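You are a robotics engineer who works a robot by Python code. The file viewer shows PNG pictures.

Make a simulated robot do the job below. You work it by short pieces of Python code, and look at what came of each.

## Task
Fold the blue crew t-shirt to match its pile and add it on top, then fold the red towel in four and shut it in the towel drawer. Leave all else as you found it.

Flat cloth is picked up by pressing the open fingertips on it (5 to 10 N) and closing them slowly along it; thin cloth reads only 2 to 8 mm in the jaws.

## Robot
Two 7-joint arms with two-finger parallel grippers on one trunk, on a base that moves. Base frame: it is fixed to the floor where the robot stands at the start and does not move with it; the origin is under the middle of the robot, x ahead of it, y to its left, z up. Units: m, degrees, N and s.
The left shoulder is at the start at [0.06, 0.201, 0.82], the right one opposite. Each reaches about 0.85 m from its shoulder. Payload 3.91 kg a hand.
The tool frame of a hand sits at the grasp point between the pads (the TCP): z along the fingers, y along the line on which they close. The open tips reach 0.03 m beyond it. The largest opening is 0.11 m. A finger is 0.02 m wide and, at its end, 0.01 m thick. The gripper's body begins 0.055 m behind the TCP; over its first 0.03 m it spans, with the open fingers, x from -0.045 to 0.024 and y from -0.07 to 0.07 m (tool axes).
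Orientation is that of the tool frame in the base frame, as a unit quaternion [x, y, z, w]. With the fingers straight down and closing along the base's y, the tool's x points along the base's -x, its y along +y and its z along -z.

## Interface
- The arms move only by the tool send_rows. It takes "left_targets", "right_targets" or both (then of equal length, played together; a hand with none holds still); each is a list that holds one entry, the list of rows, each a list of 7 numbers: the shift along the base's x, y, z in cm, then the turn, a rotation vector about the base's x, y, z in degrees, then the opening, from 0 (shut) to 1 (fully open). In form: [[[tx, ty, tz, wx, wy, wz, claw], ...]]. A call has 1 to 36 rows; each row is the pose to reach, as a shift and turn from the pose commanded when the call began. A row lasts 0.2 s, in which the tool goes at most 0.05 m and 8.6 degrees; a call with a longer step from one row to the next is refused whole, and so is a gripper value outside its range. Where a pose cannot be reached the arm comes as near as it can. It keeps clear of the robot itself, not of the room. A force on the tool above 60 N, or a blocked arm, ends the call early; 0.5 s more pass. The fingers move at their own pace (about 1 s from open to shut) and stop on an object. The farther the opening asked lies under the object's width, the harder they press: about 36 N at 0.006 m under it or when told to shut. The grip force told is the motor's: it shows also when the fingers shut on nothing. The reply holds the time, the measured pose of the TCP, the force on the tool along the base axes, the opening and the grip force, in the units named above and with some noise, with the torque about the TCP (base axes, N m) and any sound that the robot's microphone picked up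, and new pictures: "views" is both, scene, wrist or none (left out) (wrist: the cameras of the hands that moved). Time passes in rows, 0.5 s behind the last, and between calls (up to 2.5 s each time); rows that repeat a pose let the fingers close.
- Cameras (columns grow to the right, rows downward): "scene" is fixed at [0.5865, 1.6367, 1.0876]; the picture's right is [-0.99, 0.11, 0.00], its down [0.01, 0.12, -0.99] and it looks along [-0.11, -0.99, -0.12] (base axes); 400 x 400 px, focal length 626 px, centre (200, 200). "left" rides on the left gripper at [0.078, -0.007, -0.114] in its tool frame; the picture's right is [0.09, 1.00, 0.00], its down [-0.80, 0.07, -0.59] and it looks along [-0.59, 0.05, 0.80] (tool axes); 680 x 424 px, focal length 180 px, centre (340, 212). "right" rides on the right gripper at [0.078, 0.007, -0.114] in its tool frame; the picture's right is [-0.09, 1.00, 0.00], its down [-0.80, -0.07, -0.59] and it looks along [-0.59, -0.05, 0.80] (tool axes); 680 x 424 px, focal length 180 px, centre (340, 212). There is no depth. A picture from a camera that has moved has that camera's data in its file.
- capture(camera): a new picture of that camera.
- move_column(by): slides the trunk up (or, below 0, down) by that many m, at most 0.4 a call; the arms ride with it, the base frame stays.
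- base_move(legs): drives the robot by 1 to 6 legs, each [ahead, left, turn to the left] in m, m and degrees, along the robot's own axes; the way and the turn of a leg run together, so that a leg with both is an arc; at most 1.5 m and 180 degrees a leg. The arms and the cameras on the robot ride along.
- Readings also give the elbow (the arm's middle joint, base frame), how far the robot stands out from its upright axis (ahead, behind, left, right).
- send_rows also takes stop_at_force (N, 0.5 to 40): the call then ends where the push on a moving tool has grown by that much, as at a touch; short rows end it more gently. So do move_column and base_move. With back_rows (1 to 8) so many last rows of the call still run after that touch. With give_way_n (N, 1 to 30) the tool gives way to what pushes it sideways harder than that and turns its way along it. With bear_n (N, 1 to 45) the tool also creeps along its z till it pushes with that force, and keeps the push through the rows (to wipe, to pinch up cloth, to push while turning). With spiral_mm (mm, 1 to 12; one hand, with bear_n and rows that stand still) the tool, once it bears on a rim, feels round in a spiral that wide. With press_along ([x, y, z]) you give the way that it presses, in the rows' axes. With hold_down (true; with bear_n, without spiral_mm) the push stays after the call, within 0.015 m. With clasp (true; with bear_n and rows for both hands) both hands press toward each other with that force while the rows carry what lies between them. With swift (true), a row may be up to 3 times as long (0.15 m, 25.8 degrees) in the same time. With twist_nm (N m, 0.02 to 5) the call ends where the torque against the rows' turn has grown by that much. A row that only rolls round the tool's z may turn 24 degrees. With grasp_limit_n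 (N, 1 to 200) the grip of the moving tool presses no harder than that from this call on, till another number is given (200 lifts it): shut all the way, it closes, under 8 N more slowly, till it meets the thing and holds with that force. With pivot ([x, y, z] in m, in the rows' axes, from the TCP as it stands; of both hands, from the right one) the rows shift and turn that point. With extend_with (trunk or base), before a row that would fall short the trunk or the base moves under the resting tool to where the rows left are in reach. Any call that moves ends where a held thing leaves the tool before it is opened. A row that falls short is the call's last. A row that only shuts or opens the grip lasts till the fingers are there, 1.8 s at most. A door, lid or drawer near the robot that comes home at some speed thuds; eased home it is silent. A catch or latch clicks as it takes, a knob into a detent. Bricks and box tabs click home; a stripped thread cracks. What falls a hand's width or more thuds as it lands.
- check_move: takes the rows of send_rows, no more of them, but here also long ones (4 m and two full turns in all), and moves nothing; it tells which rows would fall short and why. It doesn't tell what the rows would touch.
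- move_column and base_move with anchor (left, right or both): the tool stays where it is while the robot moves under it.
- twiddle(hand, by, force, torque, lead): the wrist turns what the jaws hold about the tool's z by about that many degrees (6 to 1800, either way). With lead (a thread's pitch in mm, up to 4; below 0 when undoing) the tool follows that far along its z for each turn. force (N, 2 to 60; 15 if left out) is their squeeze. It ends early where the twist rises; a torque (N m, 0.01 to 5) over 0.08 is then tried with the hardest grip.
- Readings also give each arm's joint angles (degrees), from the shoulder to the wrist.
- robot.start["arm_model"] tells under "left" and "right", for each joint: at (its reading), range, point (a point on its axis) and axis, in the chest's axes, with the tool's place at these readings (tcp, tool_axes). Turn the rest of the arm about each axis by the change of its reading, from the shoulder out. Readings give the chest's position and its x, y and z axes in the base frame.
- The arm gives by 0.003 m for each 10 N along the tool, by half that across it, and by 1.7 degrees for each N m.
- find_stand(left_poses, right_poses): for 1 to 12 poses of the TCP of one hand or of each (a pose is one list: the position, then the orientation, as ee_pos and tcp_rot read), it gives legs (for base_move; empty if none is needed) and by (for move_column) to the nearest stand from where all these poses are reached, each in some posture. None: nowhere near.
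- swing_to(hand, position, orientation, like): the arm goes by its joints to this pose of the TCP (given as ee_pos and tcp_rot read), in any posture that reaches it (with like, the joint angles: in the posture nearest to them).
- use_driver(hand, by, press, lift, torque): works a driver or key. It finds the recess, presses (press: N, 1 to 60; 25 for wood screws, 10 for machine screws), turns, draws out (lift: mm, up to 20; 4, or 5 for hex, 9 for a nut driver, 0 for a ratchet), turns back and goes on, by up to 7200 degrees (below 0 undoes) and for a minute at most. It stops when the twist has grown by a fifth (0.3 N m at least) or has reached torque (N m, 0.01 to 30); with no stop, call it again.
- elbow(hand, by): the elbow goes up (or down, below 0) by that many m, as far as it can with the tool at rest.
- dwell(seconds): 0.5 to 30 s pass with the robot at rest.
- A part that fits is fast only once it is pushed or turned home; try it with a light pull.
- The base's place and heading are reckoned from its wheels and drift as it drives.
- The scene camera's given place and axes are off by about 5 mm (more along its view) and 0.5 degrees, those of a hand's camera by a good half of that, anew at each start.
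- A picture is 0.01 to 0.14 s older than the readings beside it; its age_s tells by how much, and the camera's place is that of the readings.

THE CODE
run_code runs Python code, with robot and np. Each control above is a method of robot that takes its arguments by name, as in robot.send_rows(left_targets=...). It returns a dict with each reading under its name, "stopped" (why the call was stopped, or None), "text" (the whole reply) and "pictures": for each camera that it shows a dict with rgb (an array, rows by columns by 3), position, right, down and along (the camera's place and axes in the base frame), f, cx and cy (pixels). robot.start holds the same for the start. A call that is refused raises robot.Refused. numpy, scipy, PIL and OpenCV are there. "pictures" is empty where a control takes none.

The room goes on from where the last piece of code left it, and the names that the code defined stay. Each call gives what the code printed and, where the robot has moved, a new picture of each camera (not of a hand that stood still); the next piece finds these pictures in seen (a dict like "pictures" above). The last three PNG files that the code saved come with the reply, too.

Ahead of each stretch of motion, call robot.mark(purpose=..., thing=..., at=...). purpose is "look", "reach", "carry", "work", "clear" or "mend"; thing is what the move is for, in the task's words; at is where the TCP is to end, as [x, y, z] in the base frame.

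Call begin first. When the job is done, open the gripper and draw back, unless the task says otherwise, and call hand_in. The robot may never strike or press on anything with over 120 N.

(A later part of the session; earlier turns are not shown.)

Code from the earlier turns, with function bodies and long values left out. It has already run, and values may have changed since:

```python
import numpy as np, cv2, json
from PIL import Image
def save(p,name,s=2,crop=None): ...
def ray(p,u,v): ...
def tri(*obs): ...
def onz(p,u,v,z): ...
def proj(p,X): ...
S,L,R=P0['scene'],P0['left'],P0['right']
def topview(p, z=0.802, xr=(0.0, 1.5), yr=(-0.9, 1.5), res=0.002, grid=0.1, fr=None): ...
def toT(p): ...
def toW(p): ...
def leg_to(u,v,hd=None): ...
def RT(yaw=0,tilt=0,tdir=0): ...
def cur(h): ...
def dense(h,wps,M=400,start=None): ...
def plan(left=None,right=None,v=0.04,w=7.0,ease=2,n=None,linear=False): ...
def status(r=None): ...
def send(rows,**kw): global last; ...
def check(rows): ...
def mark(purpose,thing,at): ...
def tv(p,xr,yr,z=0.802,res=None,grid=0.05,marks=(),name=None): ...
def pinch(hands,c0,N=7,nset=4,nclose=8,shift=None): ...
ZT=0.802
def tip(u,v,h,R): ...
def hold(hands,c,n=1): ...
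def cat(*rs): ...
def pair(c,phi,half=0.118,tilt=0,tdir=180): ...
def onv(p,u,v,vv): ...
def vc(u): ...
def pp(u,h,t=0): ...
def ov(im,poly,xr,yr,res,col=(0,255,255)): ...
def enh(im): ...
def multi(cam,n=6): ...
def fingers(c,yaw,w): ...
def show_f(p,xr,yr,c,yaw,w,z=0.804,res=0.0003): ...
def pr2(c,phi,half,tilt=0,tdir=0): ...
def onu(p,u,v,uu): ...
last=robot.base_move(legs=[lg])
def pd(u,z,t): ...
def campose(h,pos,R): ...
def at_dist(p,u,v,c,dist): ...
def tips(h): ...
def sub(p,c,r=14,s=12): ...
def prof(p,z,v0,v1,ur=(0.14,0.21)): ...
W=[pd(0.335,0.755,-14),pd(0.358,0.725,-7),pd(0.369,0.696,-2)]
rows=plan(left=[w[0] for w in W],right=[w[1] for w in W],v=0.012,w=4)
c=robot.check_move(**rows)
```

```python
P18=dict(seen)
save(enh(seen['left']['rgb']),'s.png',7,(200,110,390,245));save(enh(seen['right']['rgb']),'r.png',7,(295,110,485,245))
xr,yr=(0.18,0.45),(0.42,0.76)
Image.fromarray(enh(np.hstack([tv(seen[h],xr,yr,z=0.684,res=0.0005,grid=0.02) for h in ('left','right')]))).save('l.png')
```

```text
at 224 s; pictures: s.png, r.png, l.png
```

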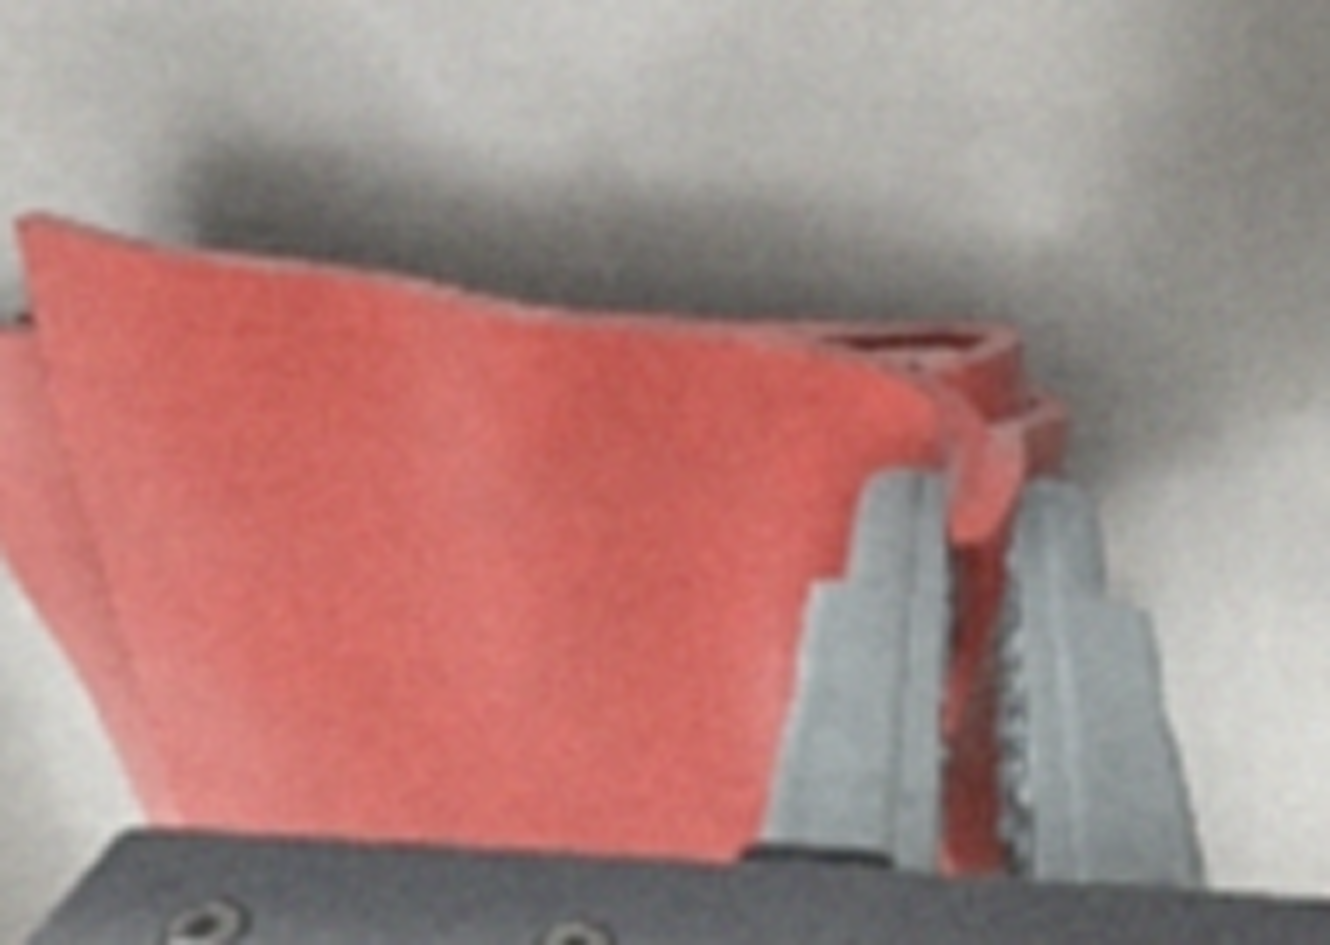

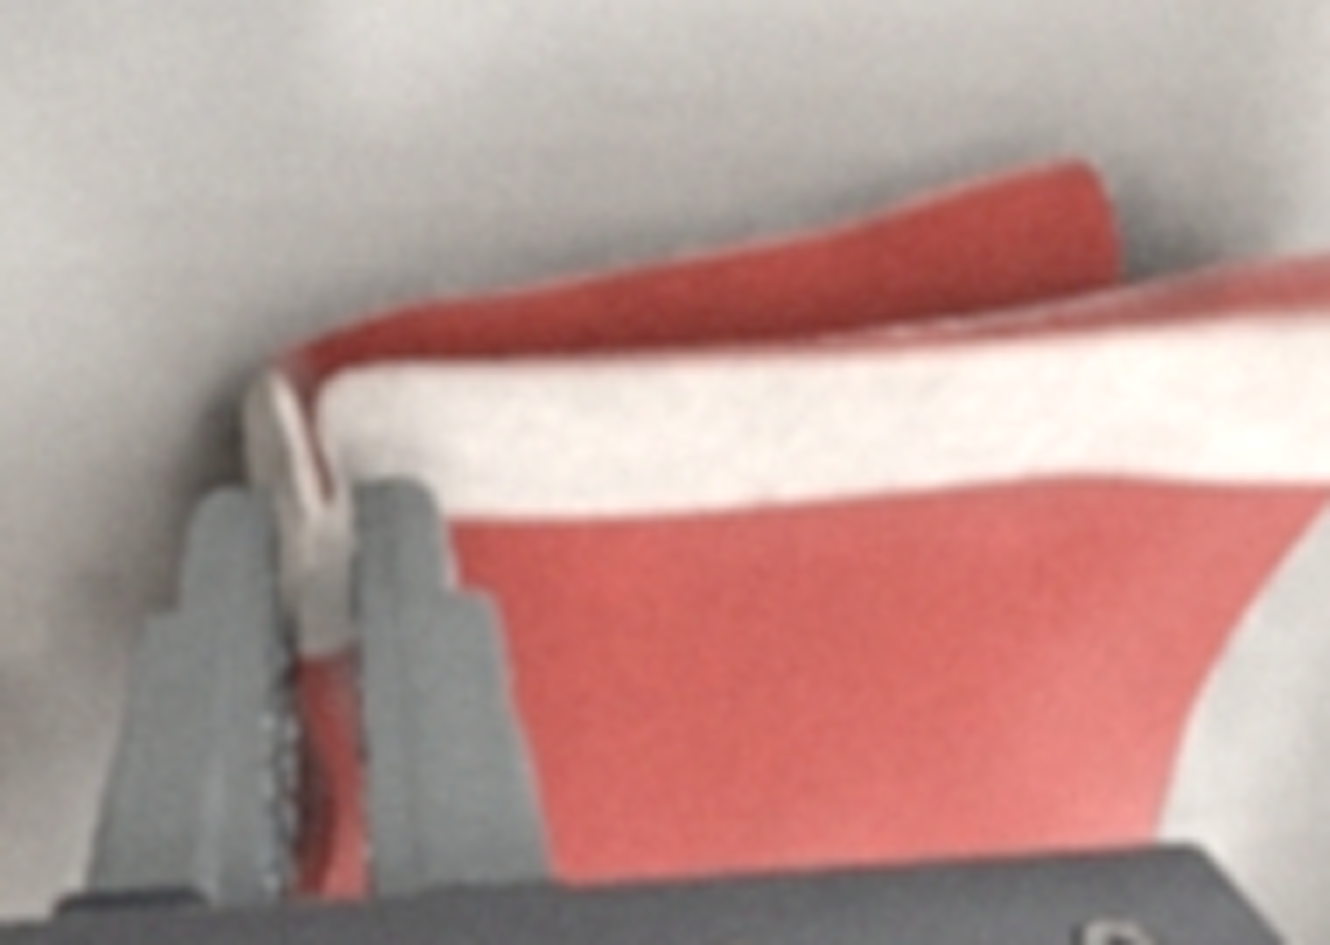

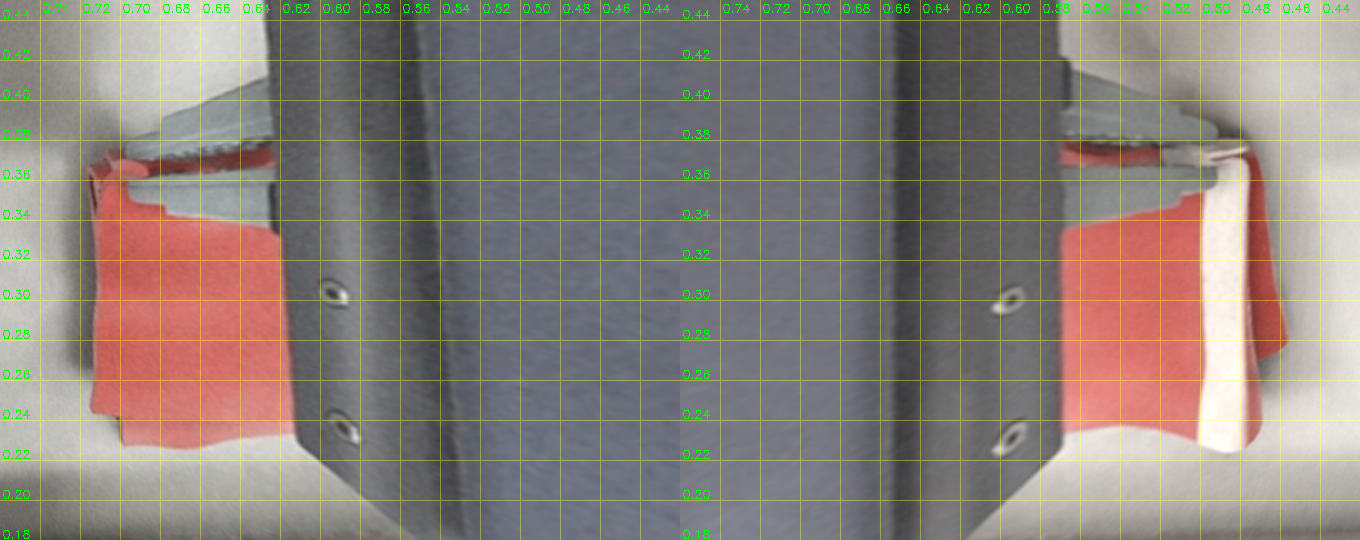

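```python
def pdc(u,z,t,c):
    a,b=pd(u,z,t);return (a[0],a[1],c),(b[0],b[1],c)
W=[pdc(0.376,0.699,3,0.2),pdc(0.387,0.704,10,0.33),pdc(0.405,0.710,19,0.33),pdc(0.425,0.714,28,0.33)]
rows=plan(left=[w[0] for w in W],right=[w[1] for w in W],v=0.008,w=4,ease=1)
c=robot.check_move(**rows);print(len(rows['left_targets'][0]),c['text'])
if 'every row' in c['text']:
    mark('work','red towel',W[-1][0][0])
    send(rows);status()
    W=[pdc(0.405,0.755,27,0.33),pdc(0.34,0.84,12,0.3),pdc(0.30,0.88,0,0.3)]
    rows=plan(left=[w[0] for w in W],right=[w[1] for w in W],v=0.03)
    c=robot.check_move(**rows);print(c['text'])
    if 'every row' in c['text'] and last['stopped'] is None:
        mark('clear','red towel',W[-1][0][0])
        send(rows);status()
```

```text
9 every row is in reach
left T [0.4077 0.6953 0.7399] x [-0.04  1.    0.01] z [ 0.47  0.02 -0.88] F [-0.2 -0.   0.3] w 0.0359 g 0.2 q [-11.1, 78.1, -20.9, 81.0, 13.9, -4.2, -101.6] elb [0.18 0.69 1.21]
right T [0.4149 0.4941 0.7409] x [ 0.03 -1.   -0.  ] z [ 0.47  0.02 -0.88] F [ 0.7 -0.  -0.4] w 0.0363 g 0.1 q [-31.1, 86.8, -31.4, 78.0, -31.6, 1.5, -26.6] elb [0.17 0.48 1.2 ]
base [-0.184  0.486] 5.3 chest z 1.1199 stopped None
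  > left joints allow a turn about the tool's z of: [160.0, -360.0]
  > right joints allow a turn about the tool's z of: [300.0, -280.0]
every row is in reach
left T [0.2963 0.6905 0.9107] x [-0.04  1.   -0.  ] z [ 0. -0. -1.] F [ 0.2 -0.2  0.1] w 0.0329 g 0.1 q [-30.2, 53.5, -36.2, 95.4, 13.4, 39.9, -98.1] elb [0.1  0.66 1.36]
right T [0.3029 0.4897 0.9098] x [ 0.04 -1.    0.  ] z [ 0. -0. -1.] F [ 0.5  0.4 -0.6] w 0.0333 g 0.1 q [-21.0, 53.6, -2.6, 92.3, -25.1, 43.5, -47.5] elb [0.15 0.34 1.34]
base [-0.184  0.486] 5.3 chest z 1.1198 stopped None
  > left joints allow a turn about the tool's z of: [120.0, -310.0]
  > right joints allow a turn about the tool's z of: [270.0, -150.0]
at 229 s; pictures: scene, right, left
```

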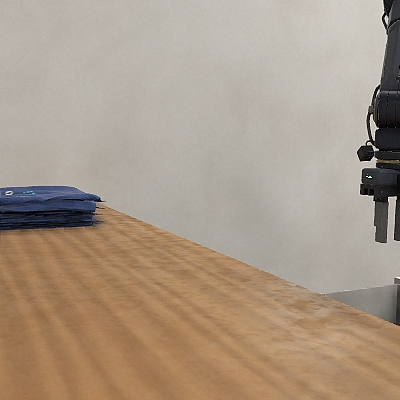

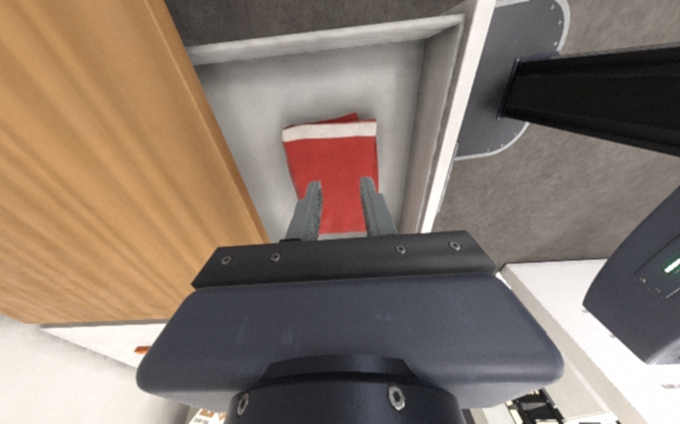

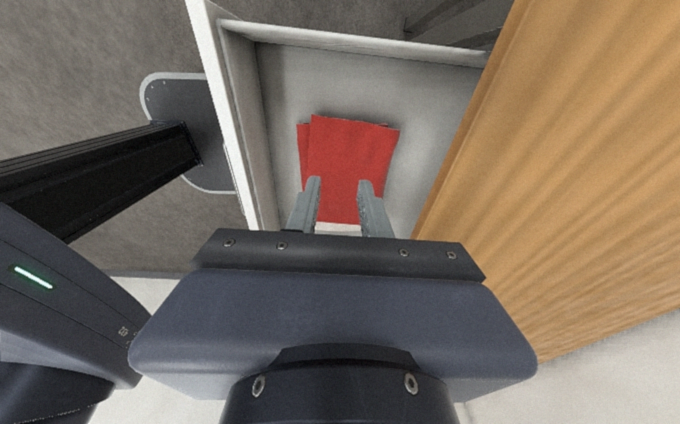

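```python
P19=dict(seen)
xr,yr=(0.15,0.47),(0.40,0.78)
Image.fromarray(enh(np.hstack([tv(seen[h],xr,yr,z=0.69,res=0.0005,grid=0.02) for h in ('left','right')]))).save('l.png')
save(enh(seen['left']['rgb']),'s.png',6,(250,90,450,245));save(enh(seen['right']['rgb']),'r.png',6,(230,90,430,245))
```

```text
at 229 s; pictures: l.png, s.png, r.png
```

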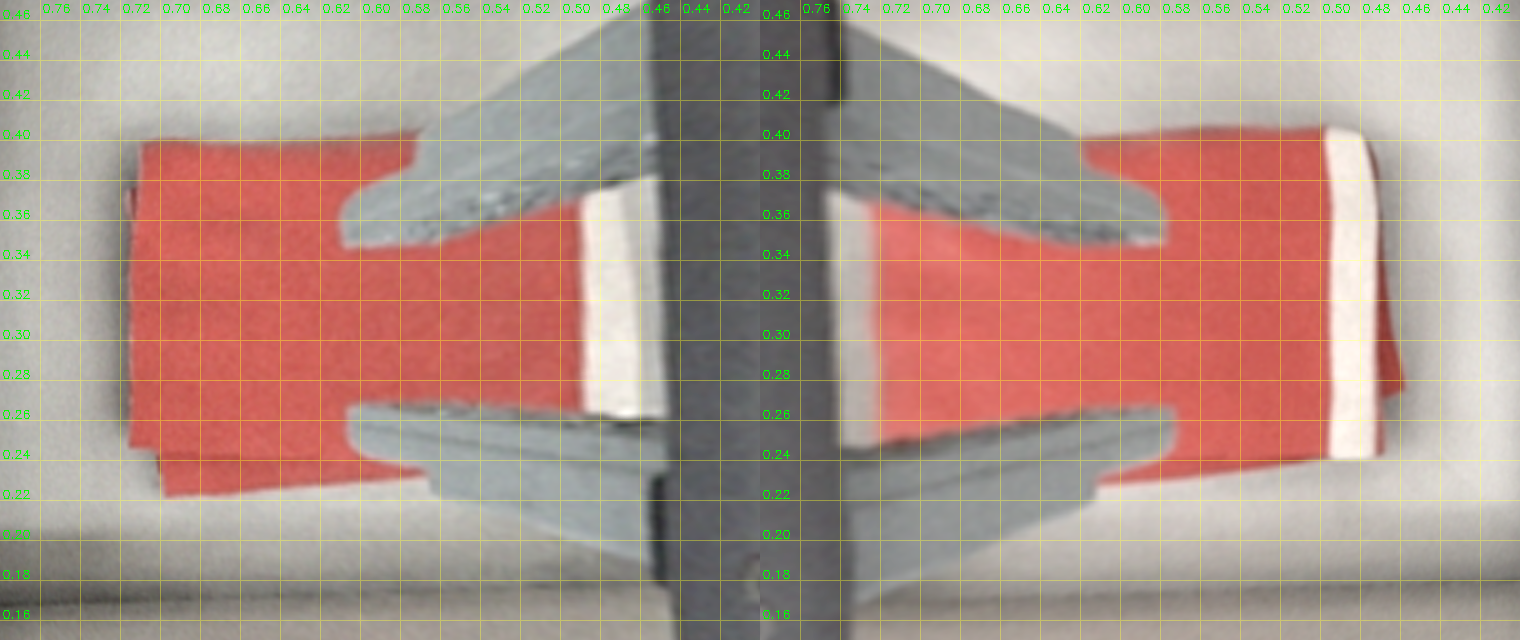

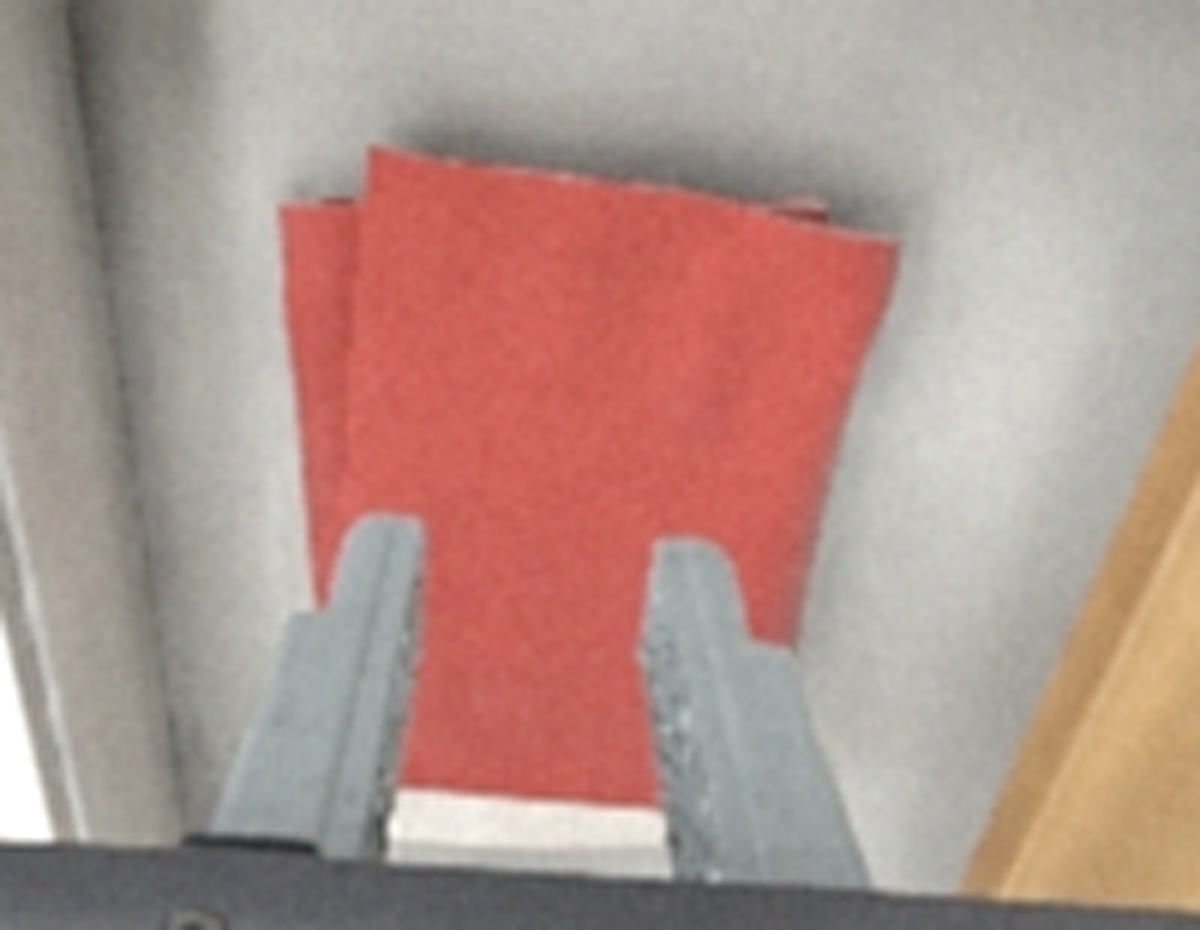

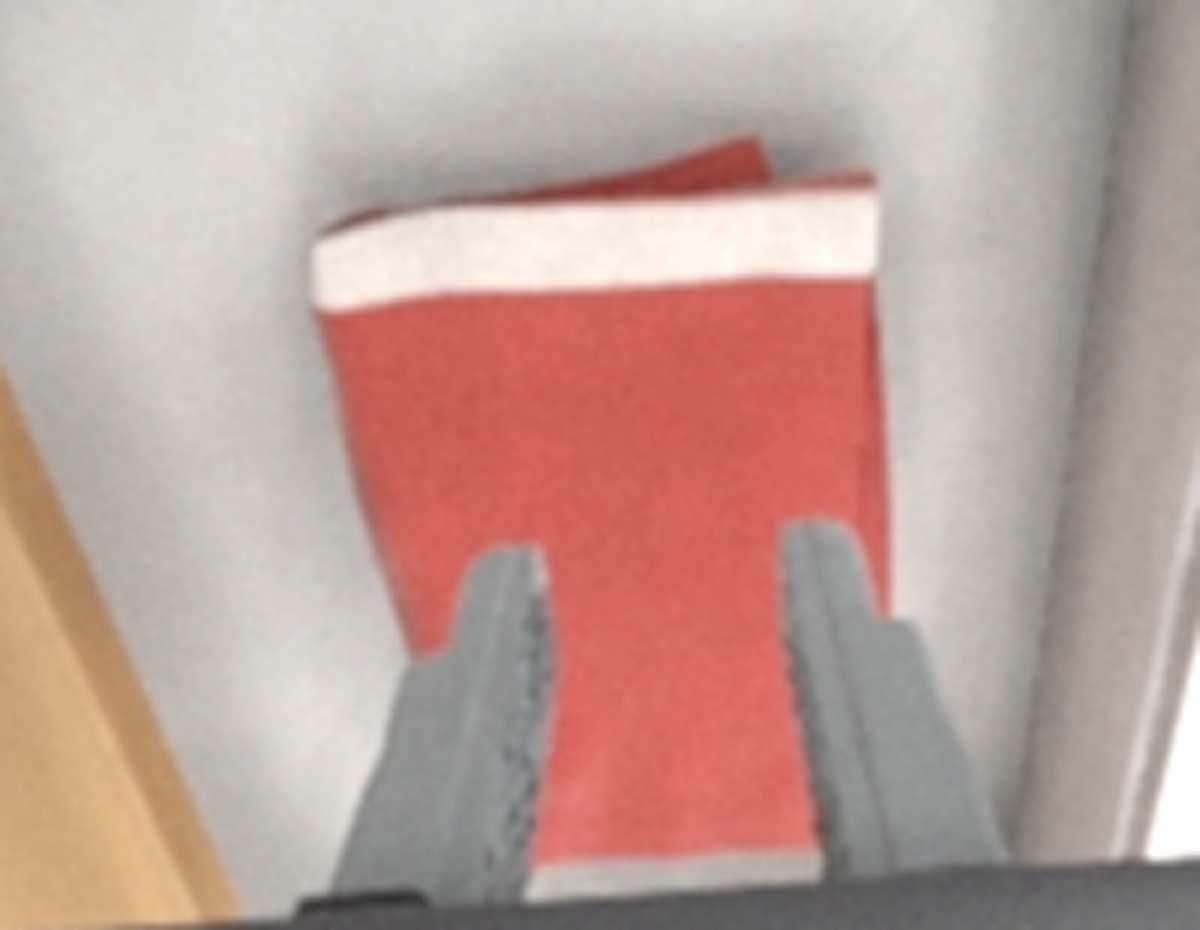

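```python
def pp2(u,z,t):
    R=RT(-88.1,t,1.9);return (tip(u,0.60+(u-0.14)*0.033,z-ZT,R),R,0.0)
Lw=[([0.17,0.63,0.90],RT(-88.1),0.1),pp2(0.112,0.81,0),pp2(0.118,0.742,0)]
Rw=[([0.28,0.40,0.97],RT(70),0.6),([0.25,0.32,1.0],RT(50),0.8),([0.23,0.27,1.02],RT(35),1.0)]
rows=plan(left=Lw,right=Rw,v=0.03)
c=robot.check_move(**rows);print(c['text'])
if 'every row' in c['text']:
    mark('reach','towel drawer',Lw[-1][0])
    send(rows);status()
```

```text
every row is in reach
left T [0.1183 0.5981 0.7719] x [-0.03  1.   -0.  ] z [ 0. -0. -1.] F [ 0.2 -0.1 -0.1] w 0.0 g 28.0 q [-32.4, 69.6, -18.1, 122.9, 21.5, -3.3, -90.7] elb [0.13 0.6  1.29]
right T [0.2302 0.2713 1.0197] x [-0.82 -0.57 -0.  ] z [ 0.  0. -1.] F [ 0.5  0.5 -0.2] w 0.1099 g 0.1 q [-14.8, 17.3, -20.2, 115.1, -18.8, 48.3, -21.2] elb [0.   0.22 1.43]
base [-0.184  0.486] 5.3 chest z 1.1199 stopped None
  > left joints allow a turn about the tool's z of: [190.0, -340.0]
  > right joints allow a turn about the tool's z of: [260.0, -160.0]
at 233 s; pictures: scene, right, left
```

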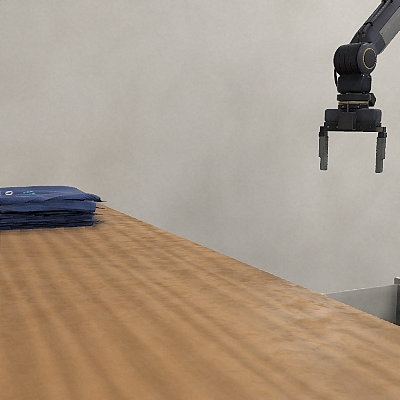

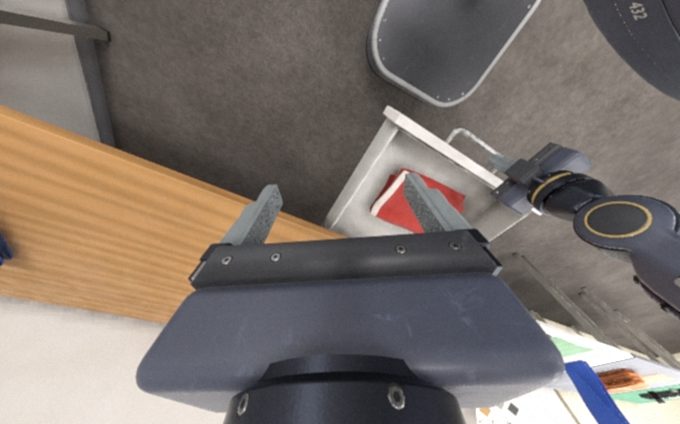

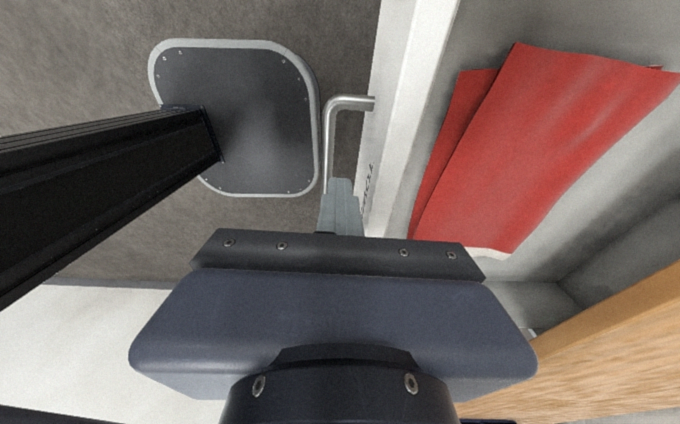

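```python
Lw=[pp2(0.15,0.742,2),pp2(0.28,0.741,14),pp2(0.41,0.74,26)]
rows=plan(left=Lw,v=0.016,ease=3)
c=robot.check_move(**rows);print(len(rows['left_targets'][0]),c['text'])
if 'every row' in c['text']:
    mark('work','towel drawer',pp2(0.445,0.74,26)[0])
    send(rows);status()
    if last['stopped'] is None:
        send(plan(left=[pp2(0.462,0.74,26)],v=0.003,ease=0),stop_at_force=9);status();print(tips('left'))
```

```text
21 every row is in reach
left T [0.3965 0.6089 0.7661] x [-0.03  1.    0.  ] z [ 0.43  0.02 -0.9 ] F [-2.2  0.8 -0.7] w 0.0 g 28.0 q [-27.1, 79.7, -27.4, 82.6, 15.2, 1.8, -87.6] elb [0.16 0.6  1.23]
right T [0.2305 0.2712 1.0199] x [-0.82 -0.57 -0.  ] z [ 0.  0. -1.] F [ 0.2  0.2 -0.2] w 0.1099 g 0.1 q [-14.8, 17.2, -20.2, 115.1, -18.8, 48.4, -21.2] elb [-0.    0.21  1.43]
base [-0.184  0.486] 5.3 chest z 1.1199 stopped None
  > left joints allow a turn about the tool's z of: [170.0, -320.0]
left T [0.429  0.6101 0.7681] x [-0.03  1.   -0.  ] z [ 0.43  0.01 -0.9 ] F [-4.3  1.   1.1] w 0.0 g 28.1 q [-25.9, 82.0, -29.1, 74.6, 20.3, 7.3, -92.2] elb [0.17 0.6  1.22]
right T [0.2303 0.271  1.0201] x [-0.82 -0.57 -0.  ] z [ 0.  0. -1.] F [ 0.2  0.7 -0.3] w 0.1099 g 0.1 q [-14.8, 17.3, -20.2, 115.1, -18.8, 48.4, -21.2] elb [-0.    0.21  1.43]
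base [-0.184  0.486] 5.3 chest z 1.12 stopped stopped in row 14 (left hand): the force on the tool changed by as much as was asked; the commanded pose now lies on the row's line, as far along as the tool got
  > left joints allow a turn about the tool's z of: [150.0, -300.0]
  > heard: click
  > stopped in row 14 (left hand): the force on the tool changed by as much as was asked; the commanded pose now lies on the row's line, as far along as the tool got
[0.44199889 0.61049291 0.7410849 ]
at 241 s; pictures: scene, left
```

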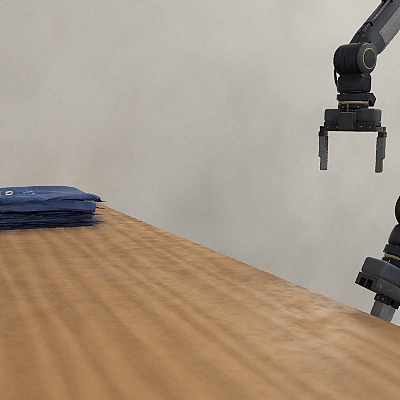

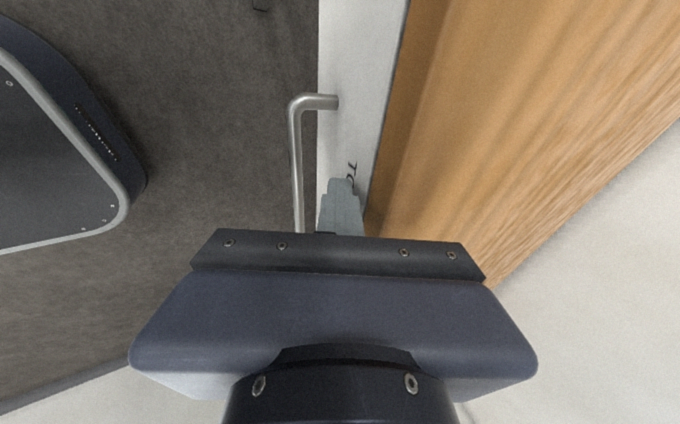

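```python
p,Rq=cur('left')
rows=plan(left=[(p+[-0.04,0,0.03],RT(-88,22,2),0.1),([0.32,0.64,0.92],RT(-70,8,2),0.7),([0.26,0.66,1.02],RT(-45),1.0)],v=0.035)
c=robot.check_move(**rows);print(c['text'])
if 'every row' in c['text']:
    mark('clear','towel drawer',[0.26,0.66,1.02])
    send(rows);status()
```

```text
every row is in reach
left T [0.2609 0.66   1.0187] x [-0.71  0.71 -0.  ] z [ 0.01  0.01 -1.  ] F [ 0.1 -0.   0. ] w 0.1077 g 0.0 q [-53.4, 46.3, -56.8, 100.4, 21.3, 53.7, -57.7] elb [0.01 0.6  1.41]
right T [0.2305 0.2712 1.02  ] x [-0.82 -0.57 -0.  ] z [ 0.  0. -1.] F [ 0.2  0.3 -0.4] w 0.1099 g 0.0 q [-14.8, 17.3, -20.2, 115.0, -18.8, 48.4, -21.2] elb [0.   0.22 1.43]
base [-0.184  0.486] 5.3 chest z 1.1201 stopped None
  > left joints allow a turn about the tool's z of: [160.0, -260.0]
at 243 s; pictures: scene, left
```

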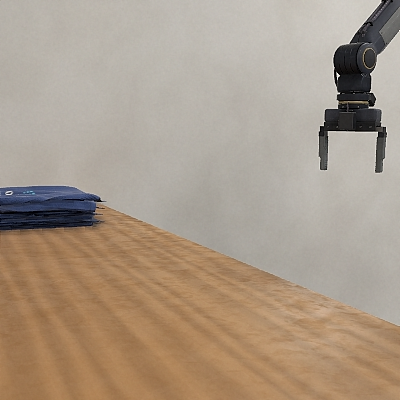

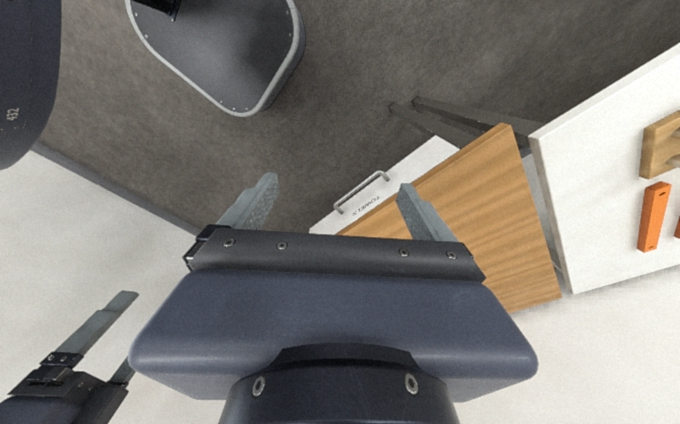

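```python
Rp=robot.capture(camera='right')['pictures']['right'];Lp=seen['left']
xr,yr=(0.3,0.6),(0.25,0.95)
Image.fromarray(np.vstack([tv(p,xr,yr,z=0.773,res=0.0007) for p in (Lp,Rp)])).save('l.png')
Ss2=multi('scene',4)
a=cv2.resize(S['rgb'][165:245,0:130],None,fx=6,fy=6,interpolation=cv2.INTER_CUBIC);b=cv2.resize(Ss2['rgb'][165:245,0:130],None,fx=6,fy=6,interpolation=cv2.INTER_CUBIC)
Image.fromarray(enh(np.vstack([a,b]))).save('s.png')
```

```text
at 243 s; pictures: l.png, s.png
```

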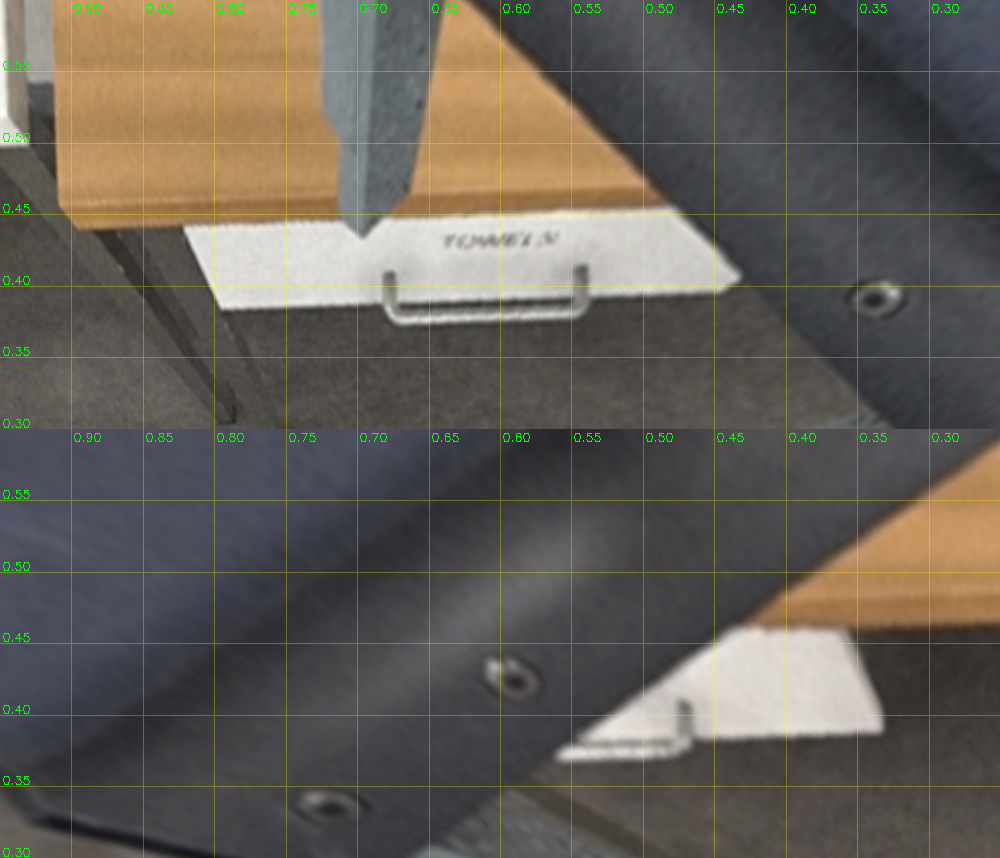

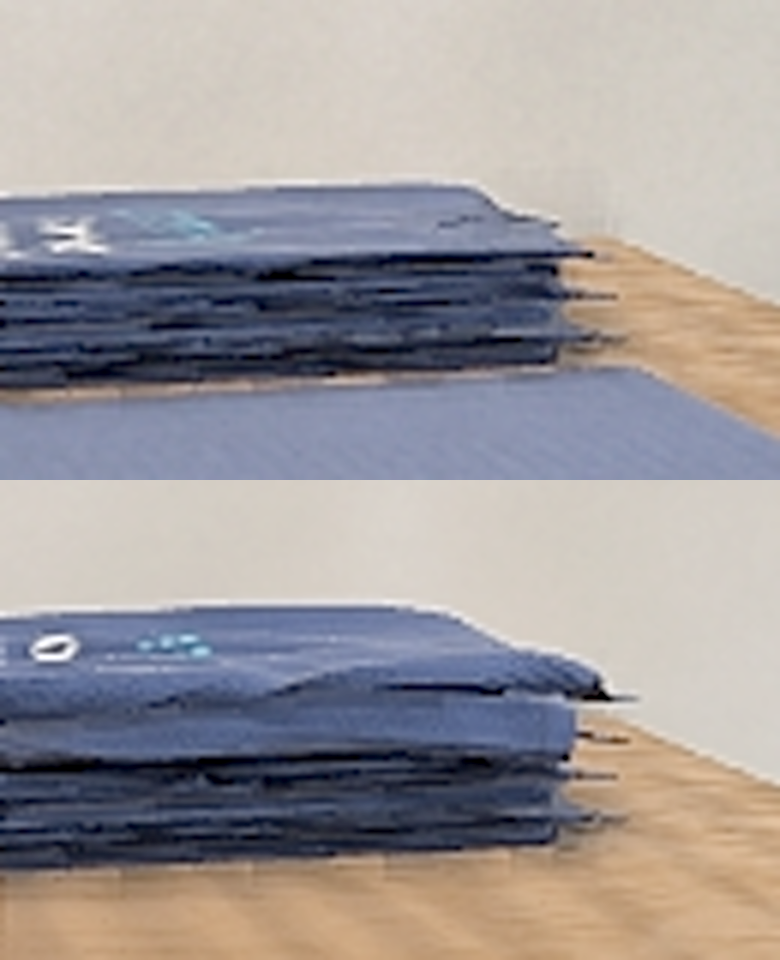

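Request:
hand_in()

```text
Handed in.
```

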